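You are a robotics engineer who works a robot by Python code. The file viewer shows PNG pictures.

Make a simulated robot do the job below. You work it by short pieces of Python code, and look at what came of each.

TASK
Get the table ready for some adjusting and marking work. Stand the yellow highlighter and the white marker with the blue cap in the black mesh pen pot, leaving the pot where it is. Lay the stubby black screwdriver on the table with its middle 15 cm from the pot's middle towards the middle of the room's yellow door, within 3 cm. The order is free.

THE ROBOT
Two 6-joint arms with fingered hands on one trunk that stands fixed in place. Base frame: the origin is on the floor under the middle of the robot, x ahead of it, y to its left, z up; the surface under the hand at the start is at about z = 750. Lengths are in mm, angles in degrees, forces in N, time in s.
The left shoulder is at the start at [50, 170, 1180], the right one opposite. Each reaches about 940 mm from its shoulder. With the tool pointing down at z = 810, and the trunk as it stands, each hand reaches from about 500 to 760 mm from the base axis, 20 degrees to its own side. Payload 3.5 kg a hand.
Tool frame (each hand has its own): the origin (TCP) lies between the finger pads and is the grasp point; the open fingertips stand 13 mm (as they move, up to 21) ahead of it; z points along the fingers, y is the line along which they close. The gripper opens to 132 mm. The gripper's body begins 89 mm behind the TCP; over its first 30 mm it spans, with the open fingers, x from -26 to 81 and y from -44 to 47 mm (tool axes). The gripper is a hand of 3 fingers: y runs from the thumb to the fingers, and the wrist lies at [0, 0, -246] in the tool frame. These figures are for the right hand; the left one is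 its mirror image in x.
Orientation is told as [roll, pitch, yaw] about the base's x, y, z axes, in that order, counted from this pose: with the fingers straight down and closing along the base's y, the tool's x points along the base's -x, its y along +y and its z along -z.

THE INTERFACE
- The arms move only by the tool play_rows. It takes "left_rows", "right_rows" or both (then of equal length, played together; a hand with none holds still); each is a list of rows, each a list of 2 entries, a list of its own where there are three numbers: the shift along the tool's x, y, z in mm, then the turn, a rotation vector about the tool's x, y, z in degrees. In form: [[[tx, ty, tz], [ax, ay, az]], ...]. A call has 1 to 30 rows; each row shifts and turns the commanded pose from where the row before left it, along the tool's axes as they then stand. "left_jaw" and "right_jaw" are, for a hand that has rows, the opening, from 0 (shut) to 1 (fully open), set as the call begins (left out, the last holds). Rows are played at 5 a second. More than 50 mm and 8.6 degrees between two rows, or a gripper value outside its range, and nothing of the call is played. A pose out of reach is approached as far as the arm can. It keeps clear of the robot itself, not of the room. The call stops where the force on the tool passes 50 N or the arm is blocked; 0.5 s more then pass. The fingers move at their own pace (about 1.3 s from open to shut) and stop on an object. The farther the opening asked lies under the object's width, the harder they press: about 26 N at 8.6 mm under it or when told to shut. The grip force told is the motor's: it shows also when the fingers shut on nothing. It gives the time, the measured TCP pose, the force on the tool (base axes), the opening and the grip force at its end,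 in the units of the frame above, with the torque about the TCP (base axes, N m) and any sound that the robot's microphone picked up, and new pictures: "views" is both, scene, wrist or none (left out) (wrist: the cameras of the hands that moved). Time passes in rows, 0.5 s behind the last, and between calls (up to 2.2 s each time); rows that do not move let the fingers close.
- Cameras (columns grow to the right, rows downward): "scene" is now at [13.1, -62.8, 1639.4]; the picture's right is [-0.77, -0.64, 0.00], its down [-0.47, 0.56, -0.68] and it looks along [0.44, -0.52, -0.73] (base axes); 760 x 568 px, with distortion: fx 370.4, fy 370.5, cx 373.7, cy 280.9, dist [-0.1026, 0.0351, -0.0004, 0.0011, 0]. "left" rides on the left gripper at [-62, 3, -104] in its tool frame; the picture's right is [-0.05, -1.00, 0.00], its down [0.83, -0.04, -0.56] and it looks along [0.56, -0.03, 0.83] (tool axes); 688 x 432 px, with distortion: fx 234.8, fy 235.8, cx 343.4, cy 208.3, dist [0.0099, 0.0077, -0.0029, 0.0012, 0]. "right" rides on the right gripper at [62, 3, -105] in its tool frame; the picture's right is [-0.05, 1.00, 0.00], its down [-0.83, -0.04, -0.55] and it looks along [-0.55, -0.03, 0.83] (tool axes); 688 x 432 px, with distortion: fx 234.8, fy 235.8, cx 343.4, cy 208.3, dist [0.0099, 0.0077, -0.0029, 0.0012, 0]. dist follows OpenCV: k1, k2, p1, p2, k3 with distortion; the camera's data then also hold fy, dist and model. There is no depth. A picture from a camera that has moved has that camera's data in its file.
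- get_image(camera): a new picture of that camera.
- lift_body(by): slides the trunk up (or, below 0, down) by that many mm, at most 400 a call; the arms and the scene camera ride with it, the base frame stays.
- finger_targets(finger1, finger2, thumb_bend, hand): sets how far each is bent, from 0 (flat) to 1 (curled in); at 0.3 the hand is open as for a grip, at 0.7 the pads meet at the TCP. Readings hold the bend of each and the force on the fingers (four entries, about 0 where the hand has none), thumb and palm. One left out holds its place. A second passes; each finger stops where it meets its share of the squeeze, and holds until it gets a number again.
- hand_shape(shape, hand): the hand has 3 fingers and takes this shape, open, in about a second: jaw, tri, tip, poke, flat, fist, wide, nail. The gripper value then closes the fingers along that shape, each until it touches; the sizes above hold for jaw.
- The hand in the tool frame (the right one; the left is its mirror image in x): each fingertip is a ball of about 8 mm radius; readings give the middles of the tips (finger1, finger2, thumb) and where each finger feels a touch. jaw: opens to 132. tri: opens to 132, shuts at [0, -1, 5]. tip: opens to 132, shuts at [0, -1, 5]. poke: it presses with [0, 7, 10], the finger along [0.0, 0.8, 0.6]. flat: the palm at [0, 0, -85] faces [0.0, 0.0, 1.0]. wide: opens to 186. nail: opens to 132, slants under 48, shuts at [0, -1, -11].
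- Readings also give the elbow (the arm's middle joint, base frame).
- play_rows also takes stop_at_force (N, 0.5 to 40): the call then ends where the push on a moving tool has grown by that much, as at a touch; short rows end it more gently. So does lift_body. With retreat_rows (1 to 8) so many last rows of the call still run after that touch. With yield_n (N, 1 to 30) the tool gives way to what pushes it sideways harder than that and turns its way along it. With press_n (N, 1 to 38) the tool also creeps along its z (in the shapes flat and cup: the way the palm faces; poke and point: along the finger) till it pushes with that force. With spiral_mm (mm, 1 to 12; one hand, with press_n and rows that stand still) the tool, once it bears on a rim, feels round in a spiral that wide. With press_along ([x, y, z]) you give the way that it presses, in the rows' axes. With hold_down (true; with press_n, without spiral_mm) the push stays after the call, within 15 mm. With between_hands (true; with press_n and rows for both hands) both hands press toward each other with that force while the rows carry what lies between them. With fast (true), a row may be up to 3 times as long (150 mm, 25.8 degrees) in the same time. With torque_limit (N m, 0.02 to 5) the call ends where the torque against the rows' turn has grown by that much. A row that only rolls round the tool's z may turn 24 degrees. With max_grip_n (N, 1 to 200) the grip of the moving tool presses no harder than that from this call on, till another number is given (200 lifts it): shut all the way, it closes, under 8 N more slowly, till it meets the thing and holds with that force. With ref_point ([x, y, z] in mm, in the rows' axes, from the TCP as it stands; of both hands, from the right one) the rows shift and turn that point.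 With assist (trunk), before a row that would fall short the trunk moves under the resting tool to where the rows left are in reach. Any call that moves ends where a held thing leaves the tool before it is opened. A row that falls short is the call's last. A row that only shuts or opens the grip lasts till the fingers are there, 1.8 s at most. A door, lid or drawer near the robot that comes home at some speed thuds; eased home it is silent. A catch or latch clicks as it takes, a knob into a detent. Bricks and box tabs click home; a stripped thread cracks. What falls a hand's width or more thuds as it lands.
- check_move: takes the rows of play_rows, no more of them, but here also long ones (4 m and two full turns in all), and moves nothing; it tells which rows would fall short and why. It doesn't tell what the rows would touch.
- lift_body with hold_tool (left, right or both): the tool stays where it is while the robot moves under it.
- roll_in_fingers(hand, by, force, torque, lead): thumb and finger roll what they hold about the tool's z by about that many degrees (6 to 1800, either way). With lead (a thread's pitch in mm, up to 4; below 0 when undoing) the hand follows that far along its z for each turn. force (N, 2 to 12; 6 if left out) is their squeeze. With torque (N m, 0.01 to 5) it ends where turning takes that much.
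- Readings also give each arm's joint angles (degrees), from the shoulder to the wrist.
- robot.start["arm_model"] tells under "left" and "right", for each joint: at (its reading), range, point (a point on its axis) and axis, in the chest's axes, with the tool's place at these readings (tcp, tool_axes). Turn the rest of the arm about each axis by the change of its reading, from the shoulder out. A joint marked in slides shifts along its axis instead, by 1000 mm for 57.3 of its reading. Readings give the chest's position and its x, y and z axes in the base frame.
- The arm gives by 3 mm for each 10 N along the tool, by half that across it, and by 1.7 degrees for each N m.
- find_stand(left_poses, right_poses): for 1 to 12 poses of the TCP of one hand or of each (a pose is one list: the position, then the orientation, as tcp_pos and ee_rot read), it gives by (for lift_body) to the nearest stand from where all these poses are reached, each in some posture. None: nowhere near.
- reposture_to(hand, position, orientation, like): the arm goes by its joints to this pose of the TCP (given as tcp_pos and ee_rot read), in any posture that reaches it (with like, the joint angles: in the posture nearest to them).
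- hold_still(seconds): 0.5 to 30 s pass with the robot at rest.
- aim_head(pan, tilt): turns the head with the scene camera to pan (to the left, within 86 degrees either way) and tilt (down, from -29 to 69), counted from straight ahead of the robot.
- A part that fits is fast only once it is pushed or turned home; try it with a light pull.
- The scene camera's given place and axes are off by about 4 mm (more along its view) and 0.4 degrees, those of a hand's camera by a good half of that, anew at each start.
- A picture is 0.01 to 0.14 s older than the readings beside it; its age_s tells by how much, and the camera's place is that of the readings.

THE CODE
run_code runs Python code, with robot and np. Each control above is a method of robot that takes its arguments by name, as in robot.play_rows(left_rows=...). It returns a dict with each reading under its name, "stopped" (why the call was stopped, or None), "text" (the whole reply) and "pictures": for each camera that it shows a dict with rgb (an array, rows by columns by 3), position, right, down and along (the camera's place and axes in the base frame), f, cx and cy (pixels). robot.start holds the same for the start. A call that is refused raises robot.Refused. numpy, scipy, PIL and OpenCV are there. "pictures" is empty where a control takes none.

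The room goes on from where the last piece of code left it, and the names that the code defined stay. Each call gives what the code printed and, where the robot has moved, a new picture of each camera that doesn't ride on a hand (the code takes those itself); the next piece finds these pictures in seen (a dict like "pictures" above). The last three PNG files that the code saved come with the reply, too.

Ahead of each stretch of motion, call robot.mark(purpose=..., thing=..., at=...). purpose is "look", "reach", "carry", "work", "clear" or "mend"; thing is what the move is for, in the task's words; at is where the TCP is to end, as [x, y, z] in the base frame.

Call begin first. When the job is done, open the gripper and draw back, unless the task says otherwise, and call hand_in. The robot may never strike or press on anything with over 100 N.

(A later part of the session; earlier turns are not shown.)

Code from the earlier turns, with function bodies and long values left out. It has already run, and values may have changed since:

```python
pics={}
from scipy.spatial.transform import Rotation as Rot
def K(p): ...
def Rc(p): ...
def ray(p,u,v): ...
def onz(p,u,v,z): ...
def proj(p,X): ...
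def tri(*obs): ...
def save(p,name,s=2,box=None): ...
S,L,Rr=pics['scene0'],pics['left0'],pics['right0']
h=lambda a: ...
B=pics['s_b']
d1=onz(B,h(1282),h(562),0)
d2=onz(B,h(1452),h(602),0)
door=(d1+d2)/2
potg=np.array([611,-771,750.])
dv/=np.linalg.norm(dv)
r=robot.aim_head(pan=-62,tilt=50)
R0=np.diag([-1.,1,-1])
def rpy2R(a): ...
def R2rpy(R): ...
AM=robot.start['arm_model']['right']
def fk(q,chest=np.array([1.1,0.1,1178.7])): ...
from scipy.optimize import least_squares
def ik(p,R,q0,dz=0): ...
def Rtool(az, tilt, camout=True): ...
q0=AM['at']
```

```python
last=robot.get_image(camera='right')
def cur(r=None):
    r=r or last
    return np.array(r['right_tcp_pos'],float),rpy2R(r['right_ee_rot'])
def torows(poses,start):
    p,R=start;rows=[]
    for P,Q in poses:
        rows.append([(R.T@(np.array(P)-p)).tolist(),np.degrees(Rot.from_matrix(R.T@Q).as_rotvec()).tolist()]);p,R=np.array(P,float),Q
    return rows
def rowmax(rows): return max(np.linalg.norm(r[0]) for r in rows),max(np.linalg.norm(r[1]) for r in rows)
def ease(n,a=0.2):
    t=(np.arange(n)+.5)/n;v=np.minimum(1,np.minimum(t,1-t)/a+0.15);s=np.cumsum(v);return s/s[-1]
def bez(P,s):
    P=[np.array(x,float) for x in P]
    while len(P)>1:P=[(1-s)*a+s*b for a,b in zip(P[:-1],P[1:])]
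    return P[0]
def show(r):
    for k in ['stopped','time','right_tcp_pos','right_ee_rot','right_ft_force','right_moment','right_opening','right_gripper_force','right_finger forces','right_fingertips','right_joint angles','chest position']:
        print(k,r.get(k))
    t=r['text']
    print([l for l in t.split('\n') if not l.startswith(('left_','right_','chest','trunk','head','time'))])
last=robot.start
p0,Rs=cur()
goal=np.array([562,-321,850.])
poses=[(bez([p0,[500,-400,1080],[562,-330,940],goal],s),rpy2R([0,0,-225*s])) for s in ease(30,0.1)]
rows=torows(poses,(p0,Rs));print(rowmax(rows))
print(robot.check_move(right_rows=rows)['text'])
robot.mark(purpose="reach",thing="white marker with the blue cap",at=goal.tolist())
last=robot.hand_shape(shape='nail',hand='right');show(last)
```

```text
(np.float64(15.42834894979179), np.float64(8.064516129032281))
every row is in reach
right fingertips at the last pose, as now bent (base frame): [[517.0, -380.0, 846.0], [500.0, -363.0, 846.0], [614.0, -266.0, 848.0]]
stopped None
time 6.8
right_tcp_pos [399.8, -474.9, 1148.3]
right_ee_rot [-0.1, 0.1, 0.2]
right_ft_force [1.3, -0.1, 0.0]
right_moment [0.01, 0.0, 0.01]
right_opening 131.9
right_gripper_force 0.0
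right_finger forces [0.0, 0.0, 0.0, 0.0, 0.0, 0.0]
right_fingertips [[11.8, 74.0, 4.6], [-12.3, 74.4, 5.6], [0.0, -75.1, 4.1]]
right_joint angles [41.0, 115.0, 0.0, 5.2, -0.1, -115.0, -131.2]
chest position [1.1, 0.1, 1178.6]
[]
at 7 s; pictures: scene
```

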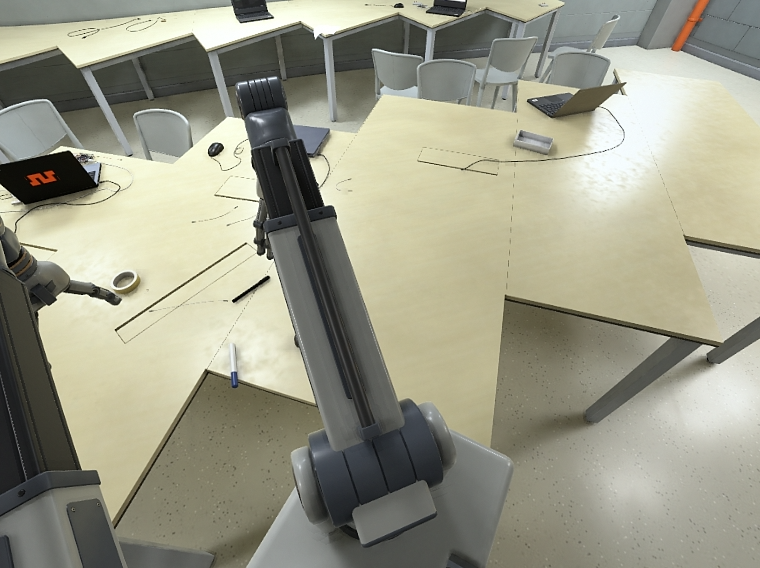

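```python
rows=torows(poses,cur())
last=robot.play_rows(right_rows=rows,right_jaw=30/132,views='both');show(last)
pics['s1']=last['pictures']['scene'];pics['r1']=last['pictures']['right']
pics['l1']=robot.get_image(camera='left')['pictures']['left']
save(pics['s1'],'s1.png');save(pics['r1'],'r1.png');save(pics['l1'],'l1.png')
```

```text
stopped None
time 13.6
right_tcp_pos [561.3, -321.2, 850.7]
right_ee_rot [0.0, 0.1, 135.1]
right_ft_force [0.3, -0.4, 0.5]
right_moment [0.01, 0.03, 0.0]
right_opening 31.3
right_gripper_force 0.0
right_finger forces [0.0, 0.0, 0.1, 0.1, 0.0, 0.1]
right_fingertips [[12.2, 22.6, -10.9], [-11.8, 23.4, -11.1], [0.8, -25.6, -11.4]]
right_joint angles [16.4, 81.4, 0.0, 6.8, 0.0, -81.3, 118.3]
chest position [1.3, 0.3, 1178.7]
["right joints allow a turn about the tool's z of: [50.0, -290.0]"]
at 14 s; pictures: scene, s1.png, r1.png, l1.png
```

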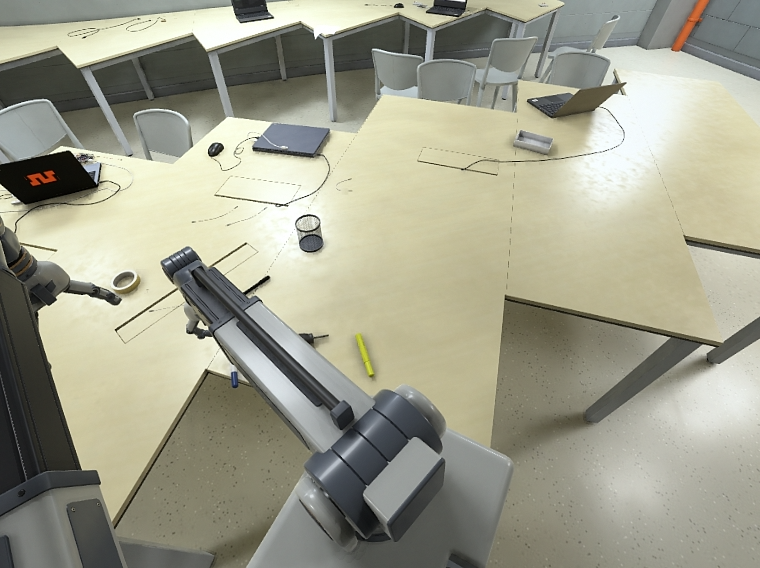

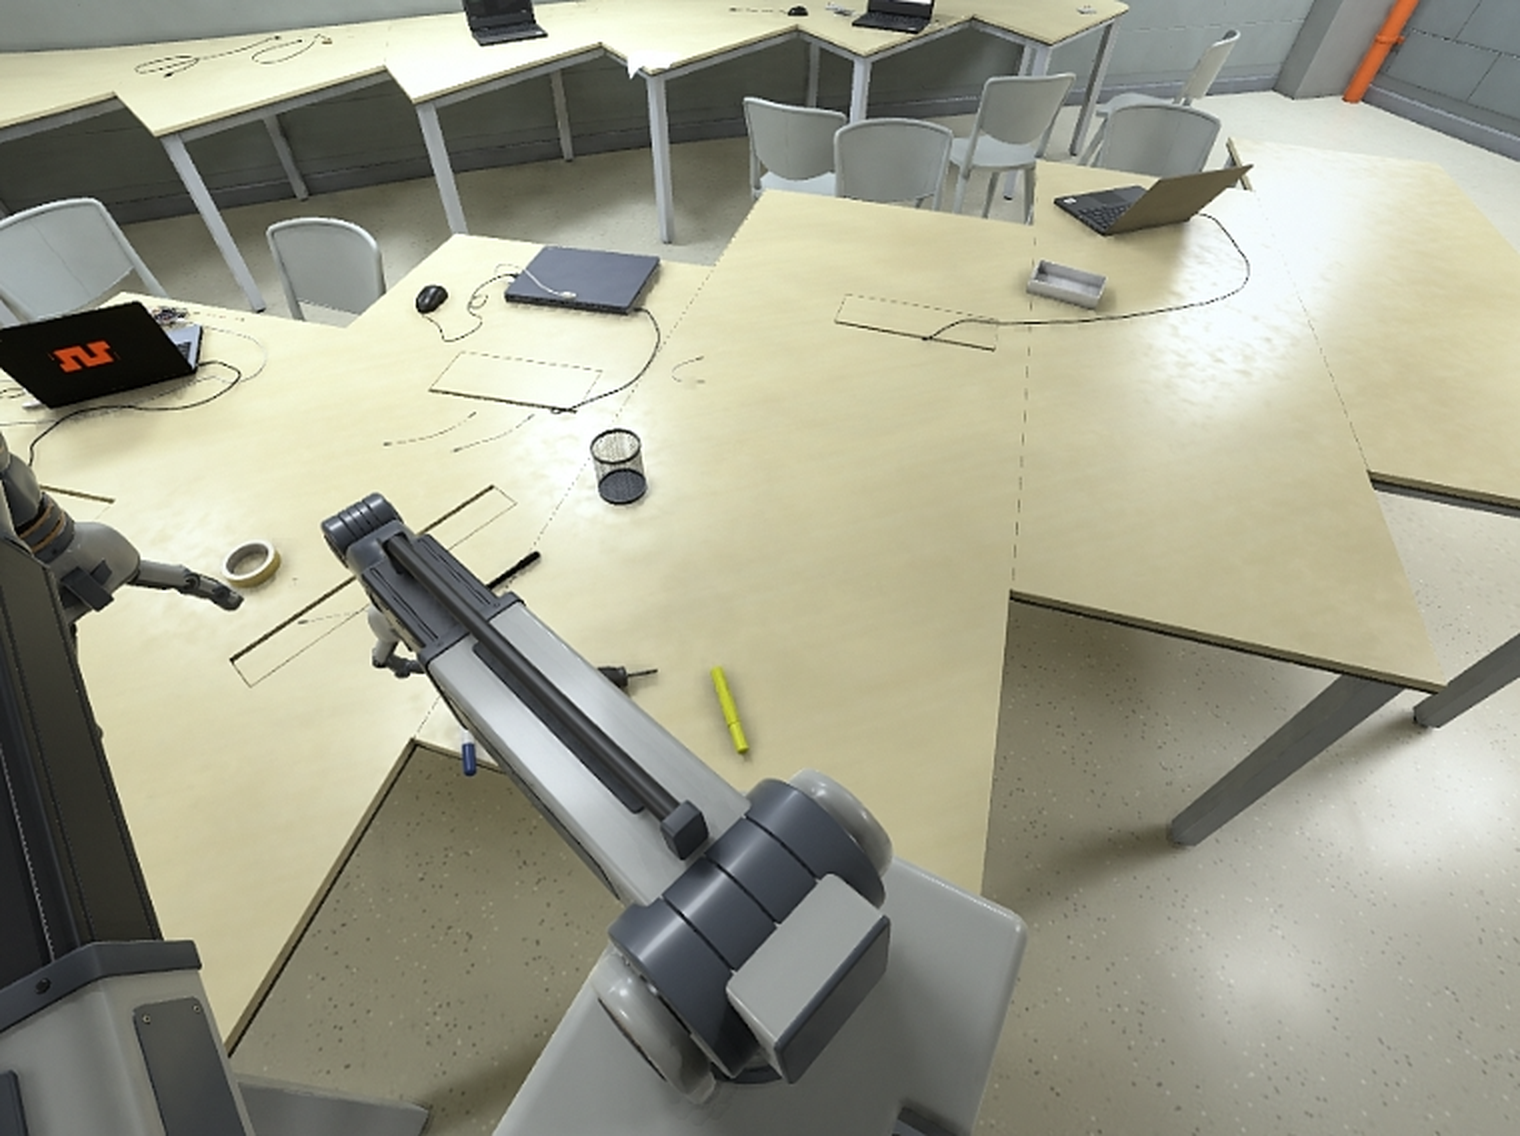

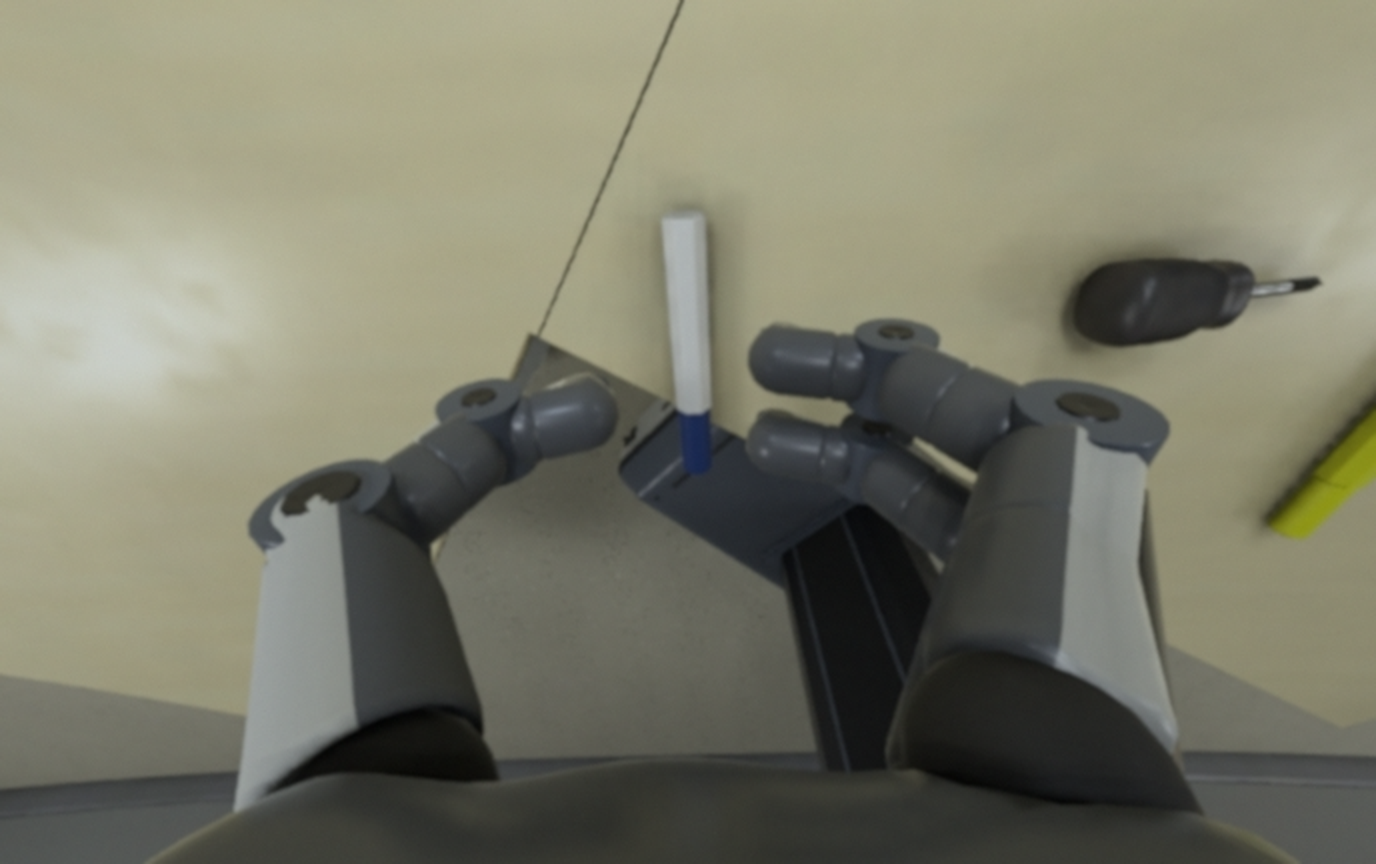

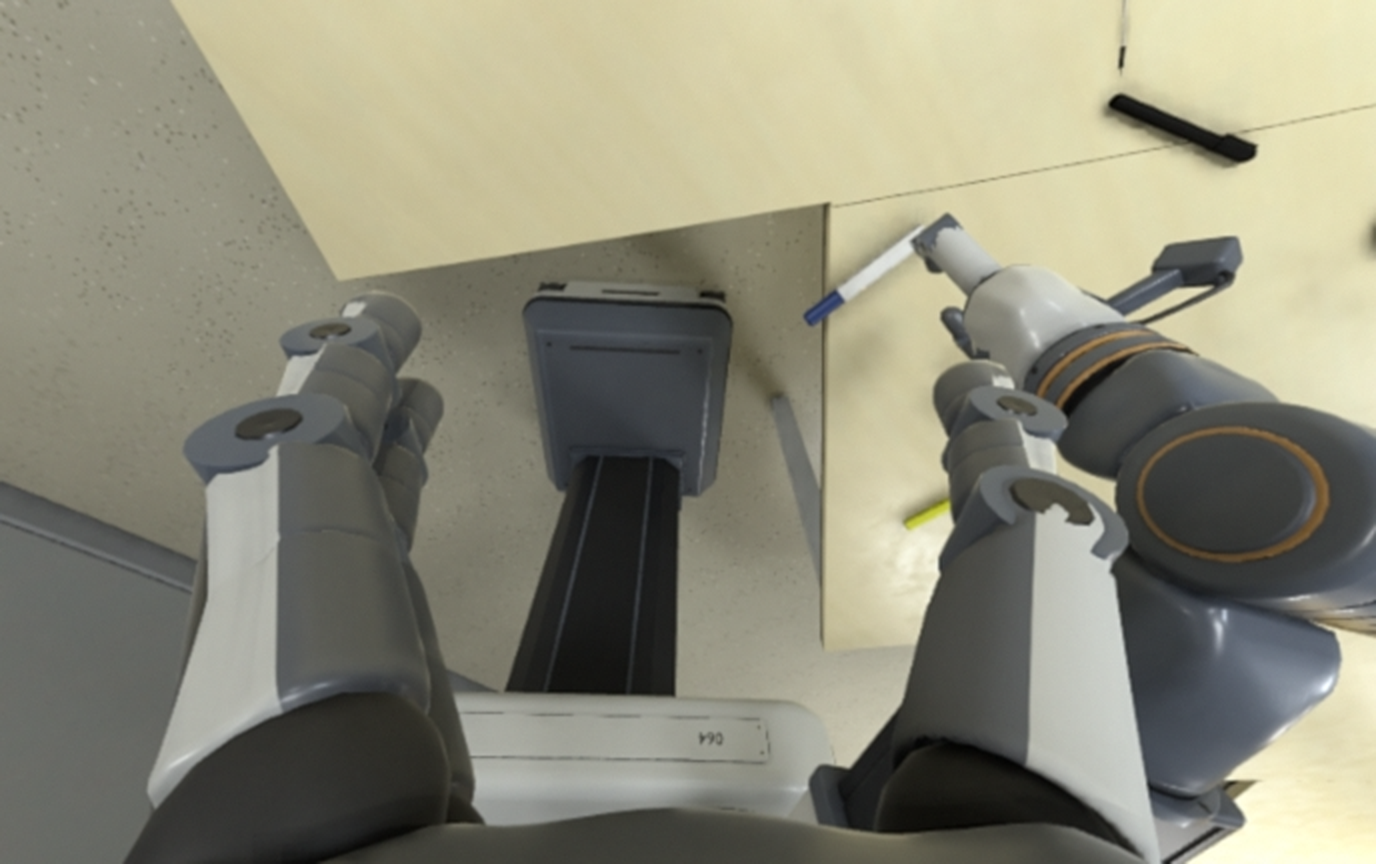

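```python
r1,s1=pics['r1'],pics['s1']
p,R=cur()
for nm,(u,v) in dict(w=(684,214),b=(698,471),j=(694,413)).items():
    X=onz(r1,h(u),h(v),758);print(nm,X,R.T@(X-p))
print('width',np.linalg.norm(onz(r1,h(665),h(240),758)-onz(r1,h(707),h(240),758)))
print('corner',tri((Rr,h(888),h(349)),(r1,h(531),h(334))),tri((L,h(829),h(204)),(r1,h(531),h(334))))
print('sd tip',tri((Rr,h(668),h(132)),(r1,h(1321),h(283))),tri((s1,h(657),h(671)),(r1,h(1321),h(283))))
print('tips px',proj(r1,[p+R@np.array(t) for t in last['right_fingertips']])*2)
save(s1,'c1.png',14,(285,205,335,260))
save(s1,'c2.png',10,(290,320,390,390))
save(r1,'c3.png',6,(520,110,688,290))
```

```text
w [ 581.5 -339.9  758. ] [27.3 -1.  92.7]
b [ 488.8 -248.2  758. ] [-103.1   -0.5   92.5]
j [ 516.  -274.5  758. ] [-65.2  -1.1  92.6]
width 16.902332514435116
corner (array([ 598.2, -240.6,  729.9]), [0.32388034439990493, 0.32388034439986896]) (array([ 597.3, -248.4,  744.8]), [1.4274038524134527, 1.4274038524134767])
sd tip (array([ 361.9, -492.9,  753.3]), [2.3634667492172845, 2.363466749217267]) (array([ 364.2, -492.9,  753.9]), [1.5465036608057836, 1.5465036608057592])
tips px [[788.4 373.4]
 [785.1 457.5]
 [584.5 425.3]]
at 14 s; pictures: c1.png, c2.png, c3.png
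```

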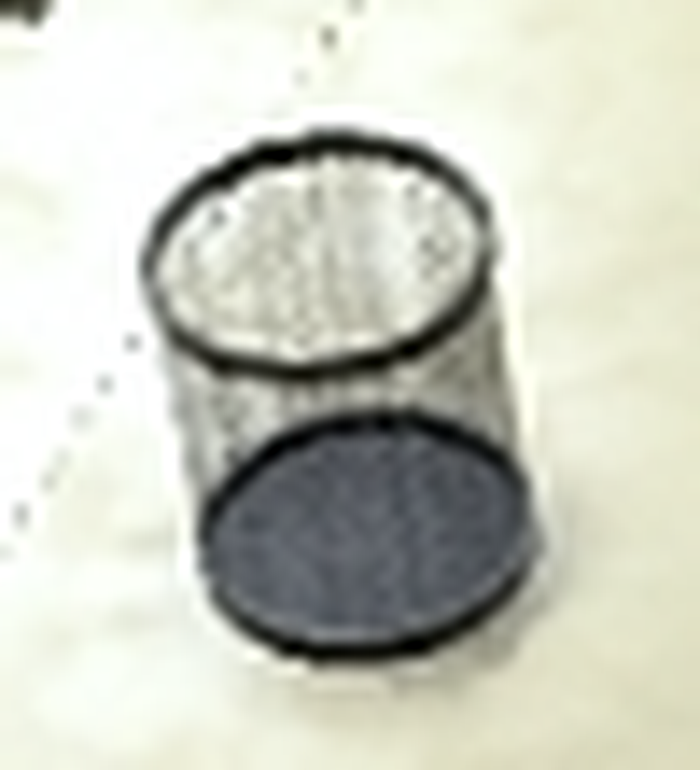

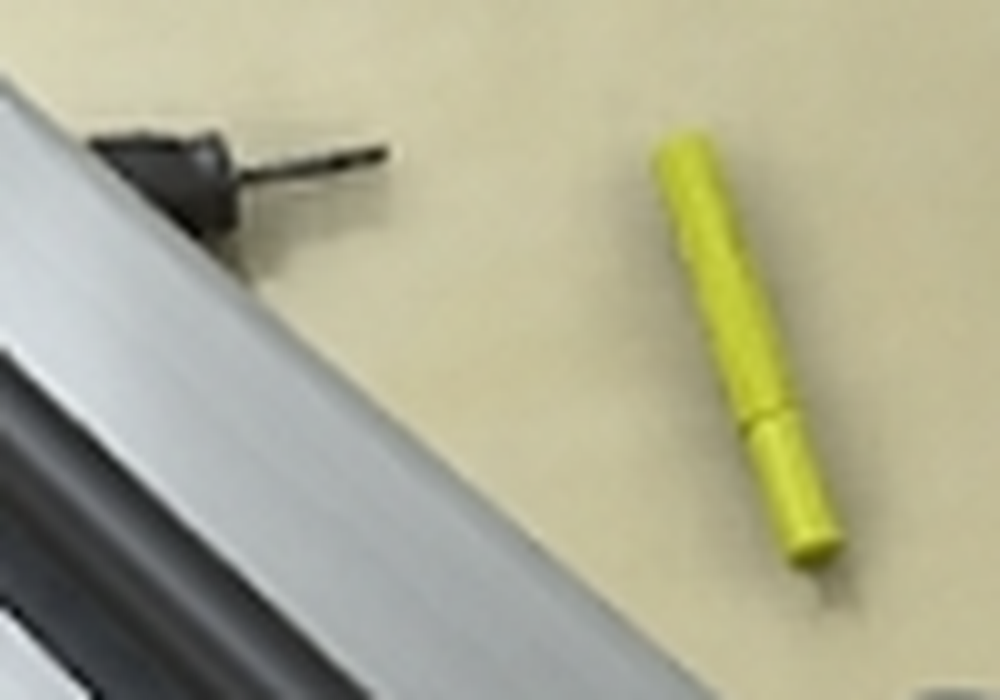

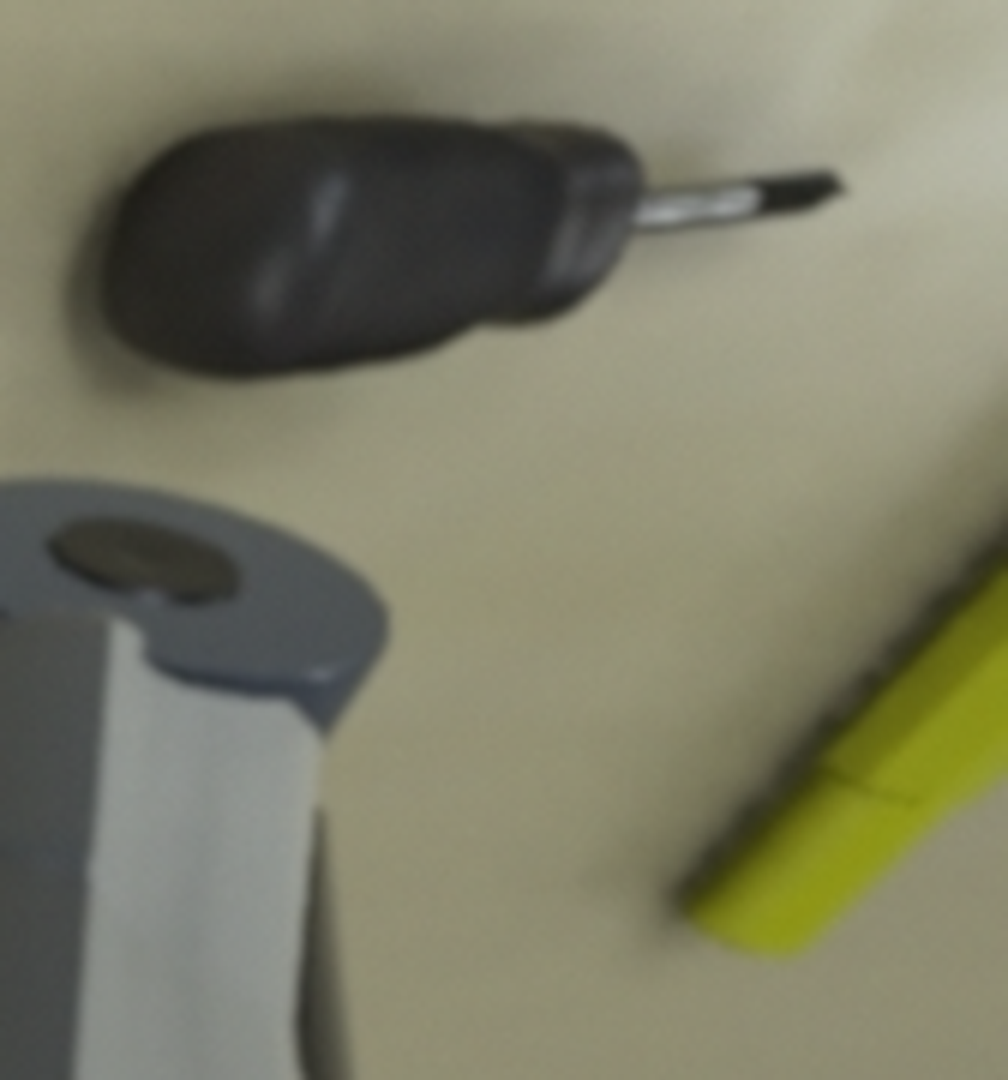

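```python
def cp(u,v,box,s): return box[0]+(u+.5)/s-.5, box[1]+(v+.5)/s-.5
bx=(285,205)
pb=onz(s1,*cp(368,535,bx,14),751);print('pot base',pb)
o,d=ray(s1,*cp(320,255,bx,14));t=np.dot(pb[:2]-o[:2],d[:2])/np.dot(d[:2],d[:2]);rim=o+t*d;print('rim',rim)
print('rim dia',np.linalg.norm(onz(s1,*cp(147,275,bx,14),rim[2])-onz(s1,*cp(490,235,bx,14),rim[2])))
bx=(290,320)
ha=onz(s1,*cp(680,138,bx,10),757);hb=onz(s1,*cp(813,550,bx,10),757);print('highl',ha,hb,np.linalg.norm(ha-hb))
print('w',np.linalg.norm(onz(s1,*cp(692,280,bx,10),757)-onz(s1,*cp(758,262,bx,10),757)))
p,R=cur()
goal=np.array([562.6,-322.2,755.])
Q=rpy2R([0,0,135.3])
robot.mark(purpose="reach",thing="white marker with the blue cap",at=[562.6,-322.2,747])
rows=torows([(p+(goal-p)*s,Q) for s in ease(8,0.35)],(p,R))
last=robot.play_rows(right_rows=rows);show(last)
Z=[[0,0,0],[0,0,0]]
last=robot.play_rows(right_rows=[Z]*5,press_n=3,views='wrist');show(last)
pics['r2']=last['pictures']['right'];save(pics['r2'],'r2.png')
```

```text
pot base [ 616.3 -776.6  751. ]
rim [ 616.2 -776.7  841.1]
rim dia 79.70320253816472
highl [ 294.  -533.3  757. ] [ 202.7 -441.1  757. ] 129.7066801575486
w 18.60925612109222
stopped None
time 15.7
right_tcp_pos [562.2, -321.2, 757.1]
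right_ee_rot [0.0, 0.0, 135.1]
right_ft_force [0.3, 0.1, 0.1]
right_moment [-0.01, -0.07, 0.01]
right_opening 31.3
right_gripper_force 0.0
right_finger forces [0.0, 0.1, 0.0, 0.0, 0.0, 0.0]
right_fingertips [[12.2, 22.6, -10.9], [-11.8, 23.4, -11.1], [0.8, -25.6, -11.4]]
right_joint angles [16.4, 71.7, 0.0, 8.1, 0.1, -71.7, 118.3]
chest position [1.3, 0.3, 1178.6]
["right joints allow a turn about the tool's z of: [50.0, -290.0]"]
stopped None
time 17.1
right_tcp_pos [562.0, -320.0, 751.4]
right_ee_rot [0.0, 0.0, 135.1]
right_ft_force [1.0, -0.6, -0.7]
right_moment [0.02, 0.01, 0.02]
right_opening 31.3
right_gripper_force 0.0
right_finger forces [0.0, 0.0, 0.0, 0.0, 0.0, 0.0]
right_fingertips [[12.2, 22.6, -10.9], [-11.8, 23.4, -11.1], [0.8, -25.6, -11.4]]
right_joint angles [16.4, 71.2, 0.0, 8.2, 0.1, -71.2, 118.3]
chest position [1.3, 0.3, 1178.6]
["right joints allow a turn about the tool's z of: [50.0, -290.0]"]
at 17 s; pictures: scene, r2.png
```

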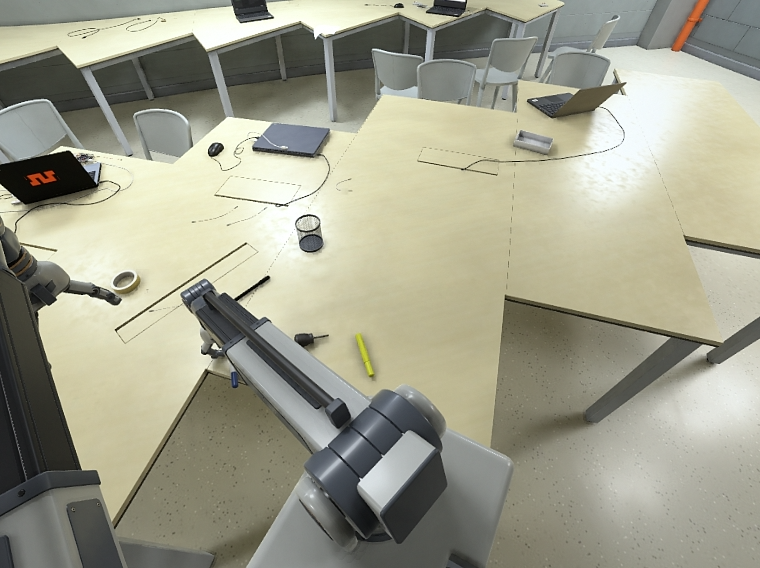

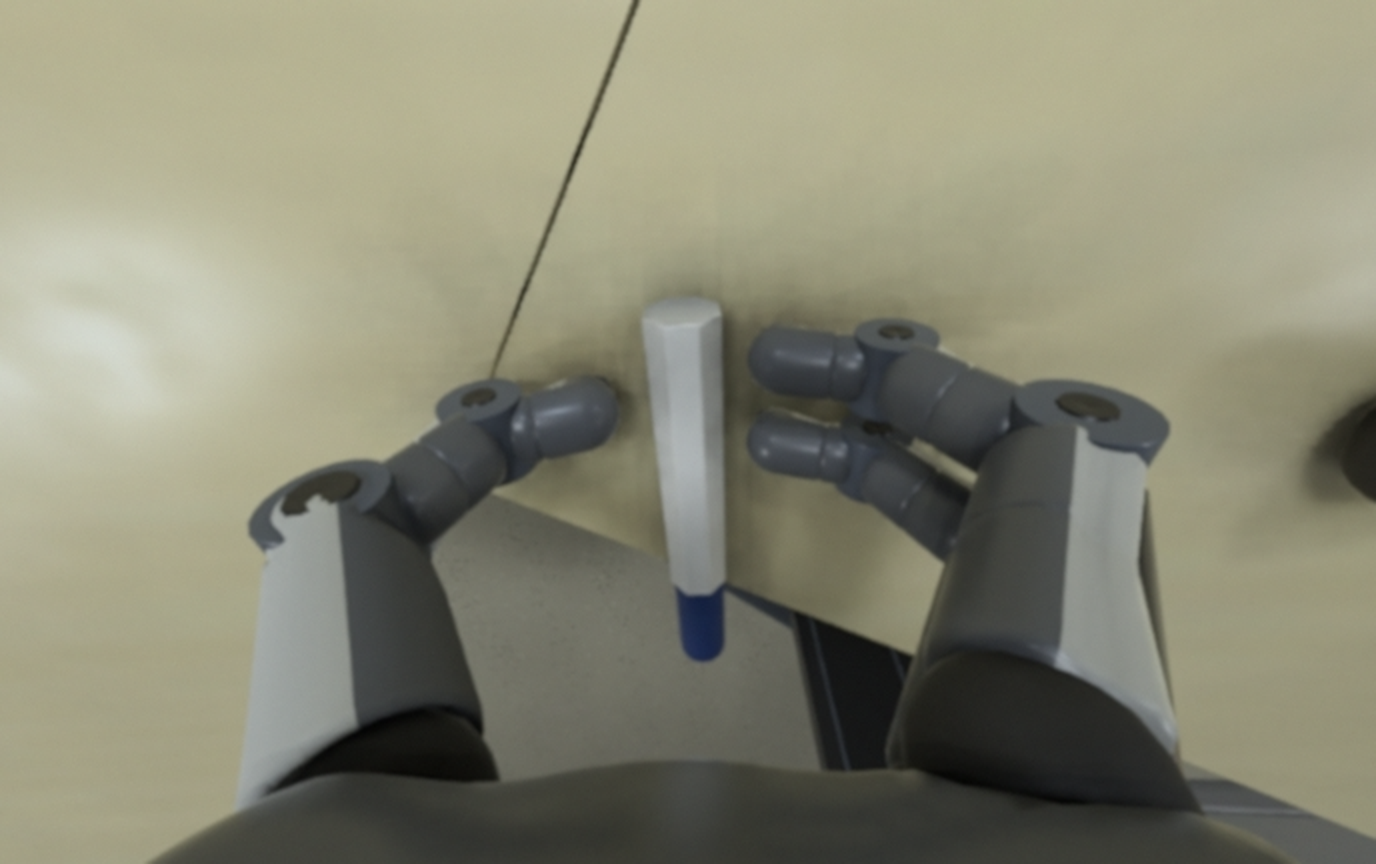

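```python
print(last['text'][:400])
r2=pics['r2']
print(tri((r1,h(684),h(214)),(r2,h(682),h(312))),tri((r1,h(694),h(414)),(r2,h(699),h(594))))
robot.mark(purpose="reach",thing="white marker with the blue cap",at=[562,-320,750])
last=robot.play_rows(right_rows=[Z]*6,right_jaw=0,max_grip_n=6,press_n=3,views='wrist');show(last)
pics['r3']=last['pictures']['right'];save(pics['r3'],'r3.png')
```

```text
time: 17.1
left_tcp_pos: [607.1, -118.3, 1110.6]
left_ee_rot: [0.1, 0.2, 0.1]
left_ft_force: [0.0, 0.0, 0.1]
left_mean force: [-0.02, -0.01, -0.01]
left_moment: [-0.02, -0.01, -0.01]
left_opening: 131.9
left_gripper_force: 0.0
left_shape: jaw
left_bend: [0.3, 0.3, 0.3]
left_finger forces: [0.0, 0.1, 0.0, 0.0, 0.0, 0.1]
left_fingertips: [[-12.3, 73.4, 5.1], [11.9, 74.2, 4.4], [0.7, -75.8, 4.6]]
lef
(array([ 583. , -341.1,  768.4]), [0.34208627311900064, 0.34208627311934126]) (array([ 519.3, -277.8,  766. ]), [0.19323719330527786, 0.1932371933053233])
stopped None
time 20.1
right_tcp_pos [562.3, -321.4, 750.2]
right_ee_rot [-0.1, 0.1, 135.1]
right_ft_force [0.9, 0.3, 4.4]
right_moment [0.01, 0.0, 0.03]
right_opening 13.7
right_gripper_force 6.0
right_finger forces [2.6, 2.7, 0.1, 0.0, 5.6, 0.0]
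right_fingertips [[12.4, 13.2, -11.3], [-12.2, 13.0, -10.9], [-0.3, -16.9, -11.8]]
right_joint angles [16.4, 71.1, 0.0, 8.2, 0.1, -71.0, 118.3]
chest position [1.1, 0.4, 1178.7]
["right joints allow a turn about the tool's z of: [50.0, -290.0]"]
at 20 s; pictures: scene, r3.png
```

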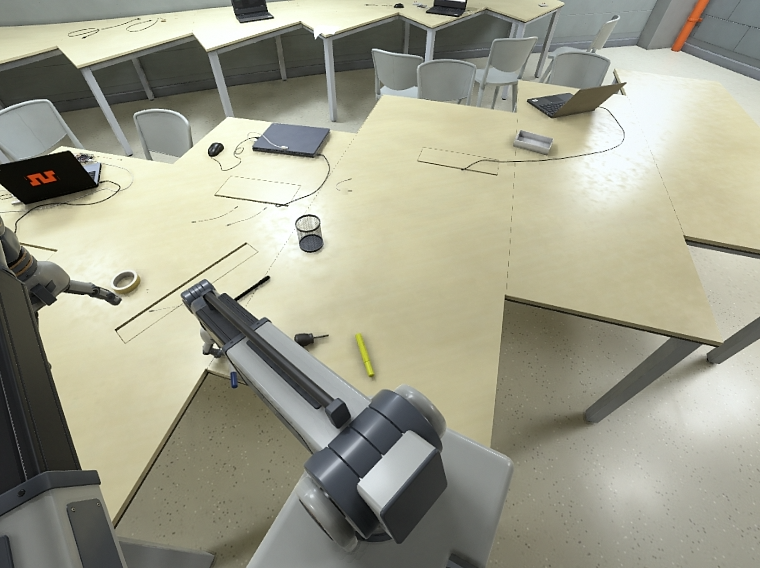

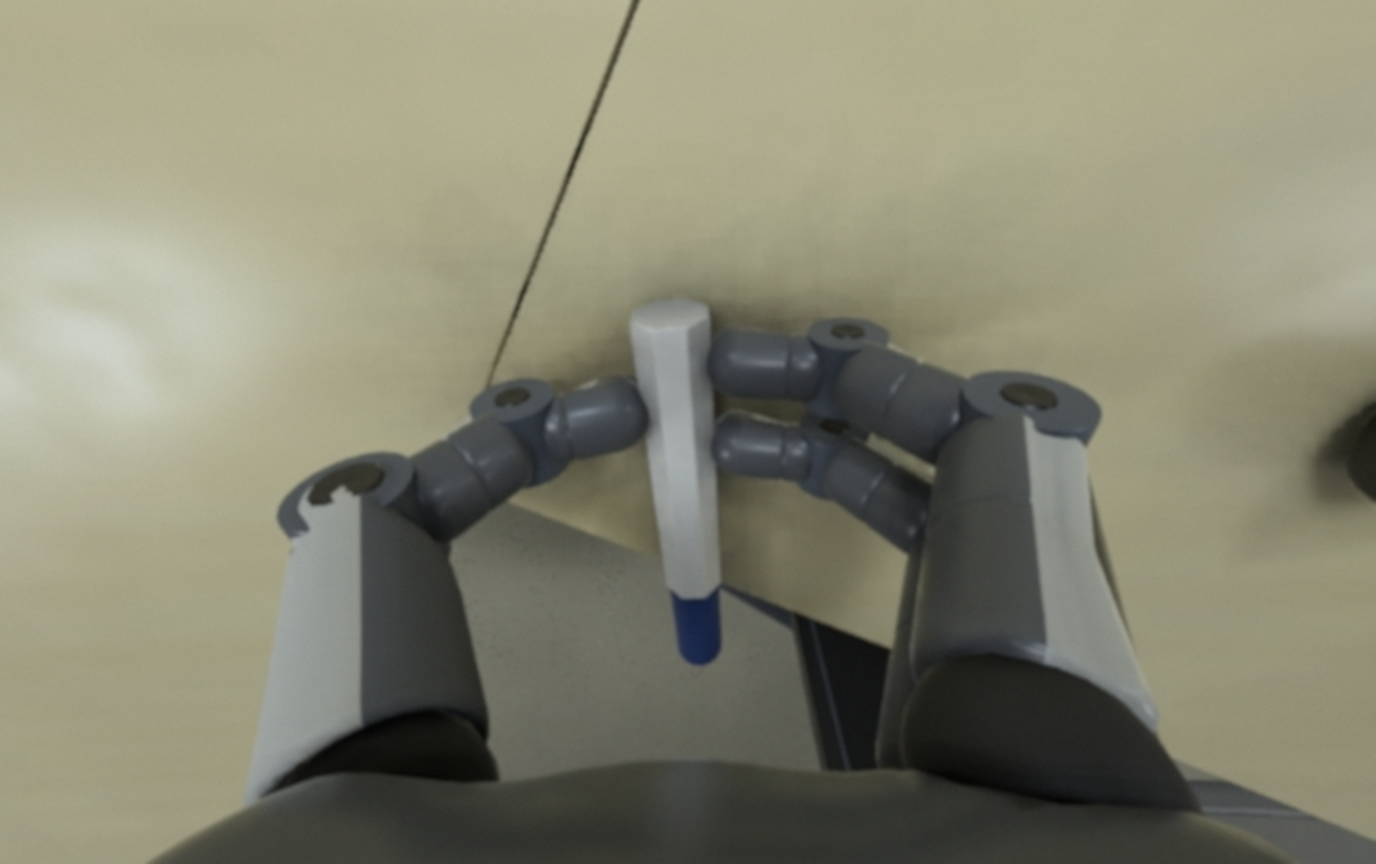

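```python
pot=np.array([614.,-774,752])
def jpath(poses,q):
    out=[]
    for P,Q in poses:
        q=ik(P,Q,q);out.append(q)
    return np.array(out)
p,R=cur()
tipT=np.array([-104,-2,-11.])
for az in (-27,-67):
    Qh=Rtool(az,76)
    u=np.array([np.cos(np.radians(az)),np.sin(np.radians(az)),0])
    tip=pot-8*u+[0,0,130]
    Ph=tip-Qh@tipT
    lift=[(p+[0,0,z],R) for z in (6,14,24)]
    p1=lift[-1][0]
    poses=lift+[(bez([p1,p1+[0,-10,130],Ph+[-20,170,25],Ph],s),Rtool(-44.9+(az+44.9)*s,76*max(0,(s-.05)/.95))) for s in ease(24,0.2)]
    J=jpath(poses,last['right_joint angles']);print(az,Ph);print(J[::3]);print(J[-1])
    print(ik(Ph-[0,0,112],Qh,J[-1]))
    print('min tip z',[round((P+Q@tipT)[2]) for P,Q in poses])
```

```text
-27 [ 637.9 -788.4  980.2]
[[ 16.6  71.6   0.    8.2   0.1 -71.5 118.3]
 [ 16.6  73.9   0.    7.8   0.  -73.9 118.1]
 [ 16.9  77.2   0.    6.6  -2.2 -72.9 116.6]
 [ 19.2  81.2   0.    4.7  -6.4 -65.9 113. ]
 [ 24.6  83.9   0.    3.9  -7.3 -56.5 105.6]
 [ 32.2  84.8   0.    4.3  -2.6 -45.   94.1]
 [ 40.3  83.8   0.    6.1  11.3 -33.1  75.6]
 [ 47.6  81.4   0.    9.   40.5 -24.8  44. ]
 [ 52.6  78.4   0.   12.2  74.8 -24.7   9. ]]
[ 53.7  77.5   0.   13.1  83.5 -26.1   0.2]
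[ 53.7  68.3   0.   15.  102.3 -26.5 -20.7]
min tip z [767, 775, 785, 790, 799, 809, 818, 829, 839, 848, 856, 864, 871, 878, 883, 888, 891, 894, 896, 897, 896, 895, 892, 889, 886, 884, 882]
-67 [ 623.  -800.4  980.2]
[[ 16.6  71.6   0.    8.2   0.1 -71.5 118.3]
 [ 16.6  73.9   0.    7.8   0.  -73.9 118.5]
 [ 16.8  77.2   0.    6.6  -2.5 -73.1 121.2]
 [ 18.2  81.2   0.    4.9  -9.5 -67.5 124.9]
 [ 21.8  84.    0.    4.4 -16.7 -60.6 127.2]
 [ 26.8  84.9   0.    5.1 -24.3 -51.8 129.7]
 [ 32.   84.    0.    6.8 -34.2 -41.3 135.5]
 [ 36.7  81.5   0.    9.4 -50.9 -31.3 149.2]
 [ 39.9  78.4   0.   12.2 -75.2 -26.1 171.8]]
[ 40.6  77.5   0.   13.  -83.6 -25.7 179.7]
[  40.6   68.2    0.    14.9 -102.7  -26.2  200.9]
min tip z [767, 775, 785, 790, 799, 809, 818, 829, 839, 848, 856, 864, 871, 878, 883, 888, 891, 894, 896, 897, 896, 895, 892, 889, 886, 884, 882]
at 20 s; pictures: none, as the robot has not moved
```

```python
az=-30;tl=75
Qh=Rtool(az,tl)
u=np.array([np.cos(np.radians(az)),np.sin(np.radians(az)),0])
tip=pot-8*u+[0,0,128]
Ph=tip-Qh@tipT
lift=[(p+[0,0,z],R) for z in (6,14,24)]
p1=lift[-1][0]
poses=lift+[(bez([p1,p1+[0,-10,130],Ph+[-20,170,25],Ph],s),Rtool(-44.9+(az+44.9)*s,tl*max(0,(s-.05)/.95))) for s in ease(24,0.2)]
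rows=torows(poses,(p,R));print(rowmax(rows))
c=robot.check_move(right_rows=rows)['text'];print(c)
if 'every row is in reach' in c:
    robot.mark(purpose="carry",thing="white marker with the blue cap",at=Ph.tolist())
    last=robot.play_rows(right_rows=rows,max_grip_n=8,views='both');show(last)
    pics['r4']=last['pictures']['right'];pics['s4']=last['pictures']['scene'];save(pics['r4'],'r4.png');save(pics['s4'],'s4.png',5,(230,130,430,330))
```

```text
(np.float64(31.146414499577315), np.float64(3.9126920599866444))
every row is in reach
right fingertips at the last pose, as now bent (base frame): [[628.0, -798.0, 990.0], [623.0, -794.0, 967.0], [639.0, -770.0, 979.0]]
stopped None
time 26.6
right_tcp_pos [641.0, -789.1, 976.1]
right_ee_rot [0.9, 74.8, 151.0]
right_ft_force [-0.2, 0.5, -0.7]
right_moment [-0.01, 0.02, 0.01]
right_opening 11.9
right_gripper_force 8.2
right_finger forces [3.7, 3.4, 0.0, 0.0, 7.0, 0.1]
right_fingertips [[12.3, 12.0, -12.2], [-12.2, 13.0, -10.9], [-0.3, -16.9, -11.8]]
right_joint angles [52.4, 77.6, 0.0, 13.0, 80.1, -21.9, 4.2]
chest position [1.2, -0.2, 1178.6]
["right joints allow a turn about the tool's z of: [170.0, -170.0]"]
at 27 s; pictures: scene, r4.png, s4.png
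```

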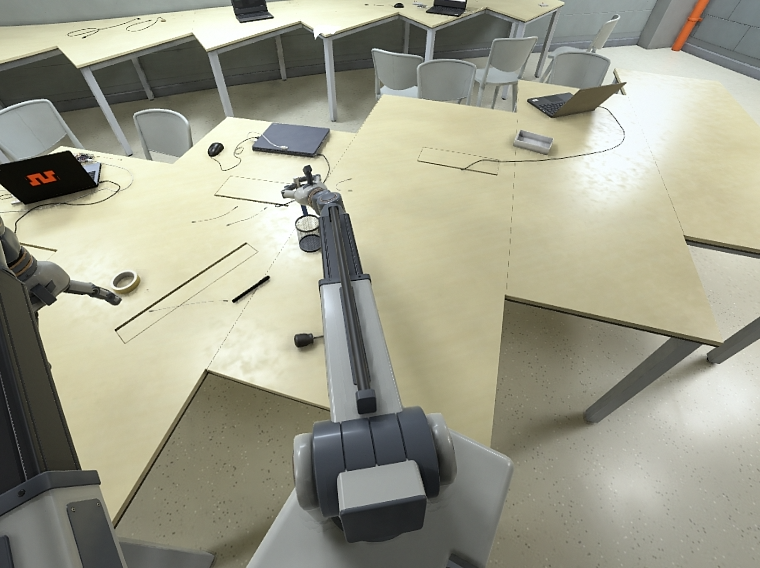

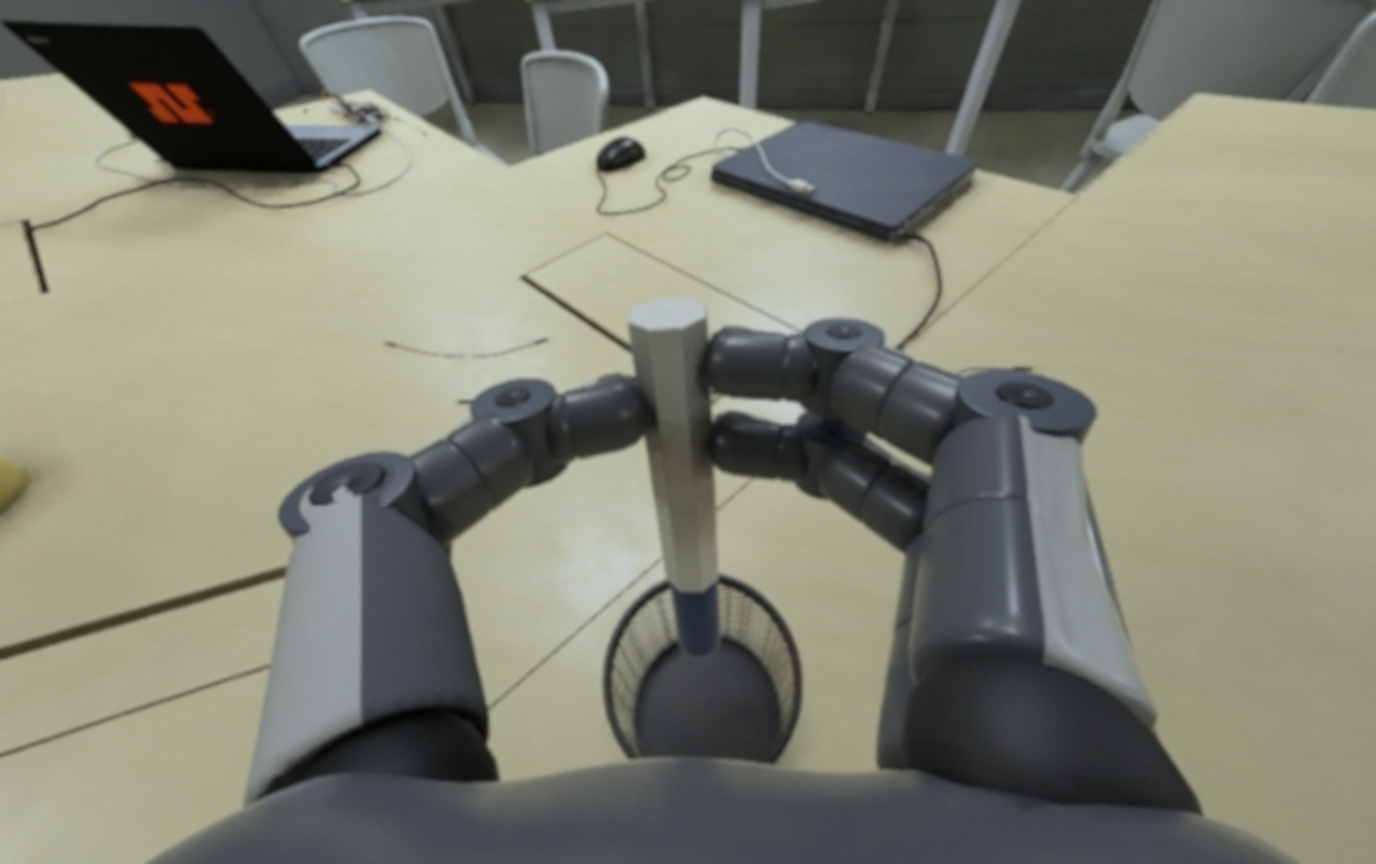

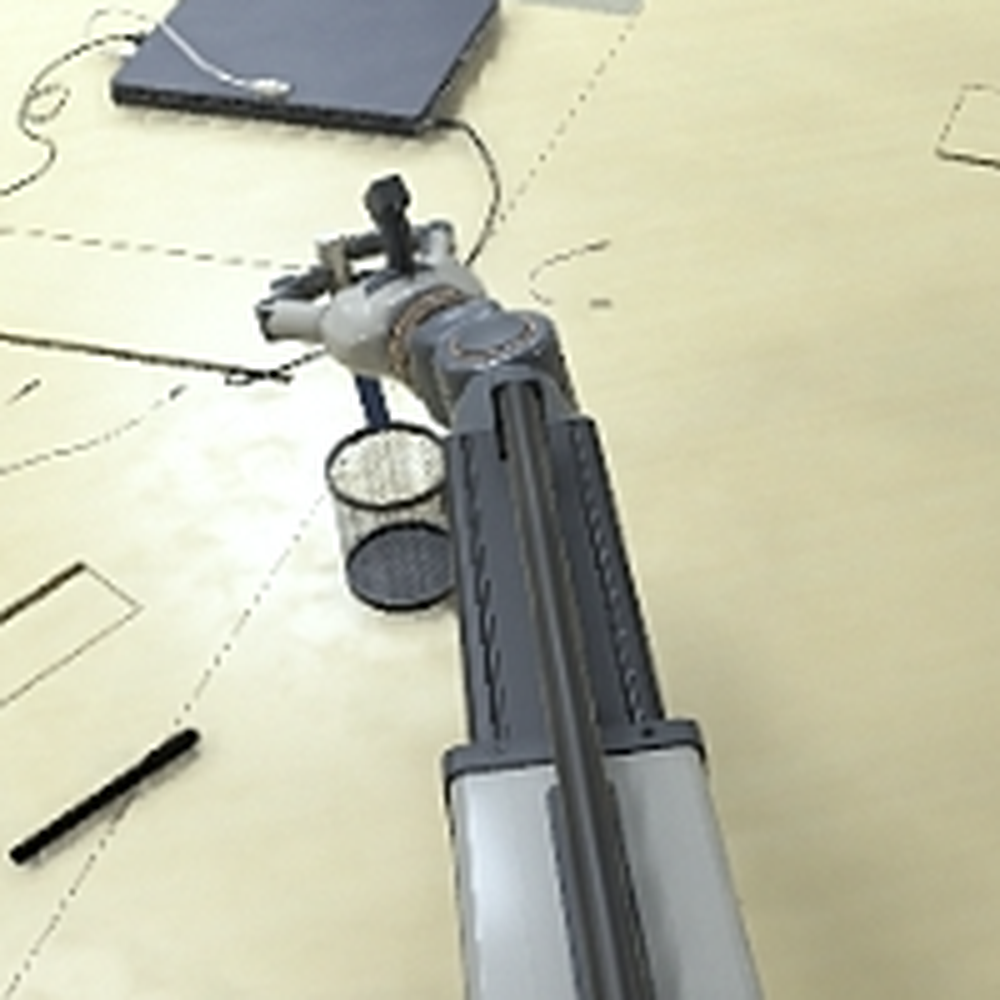

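```python
r4=pics['r4']
def circfit(pts):
    pts=np.array(pts)[:,:2];A=np.c_[2*pts,np.ones(len(pts))];s=np.linalg.lstsq(A,(pts**2).sum(1),rcond=None)[0];return s[:2],np.sqrt(s[2]+s[:2]@s[:2])
rimpx=[(607,685),(612,650),(630,612),(660,586),(730,579),(770,605),(793,645),(799,685),(792,725),(778,757),(614,725),(630,755)]
for z in (835,843,850): print(z,circfit([onz(r4,h(a),h(b),z) for a,b in rimpx]))
basepx=[(636,705),(645,672),(670,645),(730,638),(760,658),(778,695),(779,730),(638,735)]
for z in (752,756): print(z,circfit([onz(r4,h(a),h(b),z) for a,b in basepx]))
p,R=cur()
print('tip',p+R@tipT, proj(r4,p+R@tipT)*2)
print(tri((r4,h(699),h(645)),(pics['s4'],*cp(378,425,(230,130),5))))
save(r4,'c1.png',7,(290,270,420,400))
```

```text
835 (array([ 615. , -774.5]), np.float64(42.00374291534264))
843 (array([ 613.3, -773.6]), np.float64(40.52863341874794))
850 (array([ 611.9, -772.9]), np.float64(39.23791260922777))
752 (array([ 613.3, -774.7]), np.float64(40.91752825965784))
756 (array([ 612.7, -774.4]), np.float64(40.39091914433026))
tip [ 608.9 -768.8  878.6] [[694.8 662.2]]
(array([ 613.9, -772.4,  879.3]), [0.9971078712969487, 0.997107871296701])
at 27 s; pictures: c1.png
```

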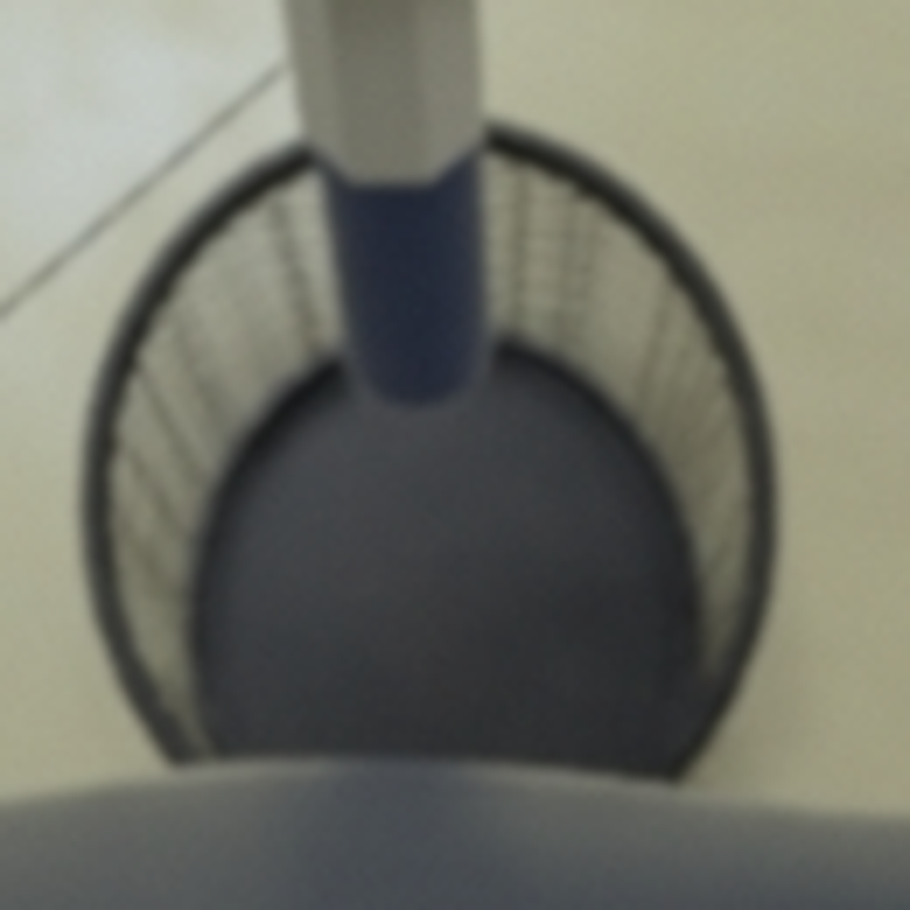

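```python
pot=np.array([613.3,-774.,752])
p,R=cur()
goal=np.array([p[0],p[1],869.])-6*u
rows=torows([(p+(goal-p)*s,R) for s in ease(10,0.4)],(p,R))
robot.mark(purpose="carry",thing="white marker with the blue cap",at=goal.tolist())
last=robot.play_rows(right_rows=rows,views='both');show(last)
pics['r5']=last['pictures']['right'];pics['s5']=last['pictures']['scene'];save(pics['r5'],'r5.png');save(pics['s5'],'s5.png',8,(260,170,380,290))
```

```text
stopped None
time 29.5
right_tcp_pos [635.9, -786.2, 868.4]
right_ee_rot [0.9, 74.8, 151.0]
right_ft_force [0.7, 0.2, -0.5]
right_moment [0.01, 0.02, 0.01]
right_opening 11.7
right_gripper_force 7.8
right_finger forces [3.3, 3.4, 0.0, 0.1, 6.6, 0.0]
right_fingertips [[11.5, 12.1, -10.5], [-12.2, 13.0, -10.9], [-0.3, -16.9, -11.8]]
right_joint angles [52.6, 68.6, 0.0, 14.4, 102.5, -22.3, -20.0]
chest position [1.2, -0.2, 1178.6]
["right joints allow a turn about the tool's z of: [190.0, -150.0]"]
at 30 s; pictures: scene, r5.png, s5.png
```

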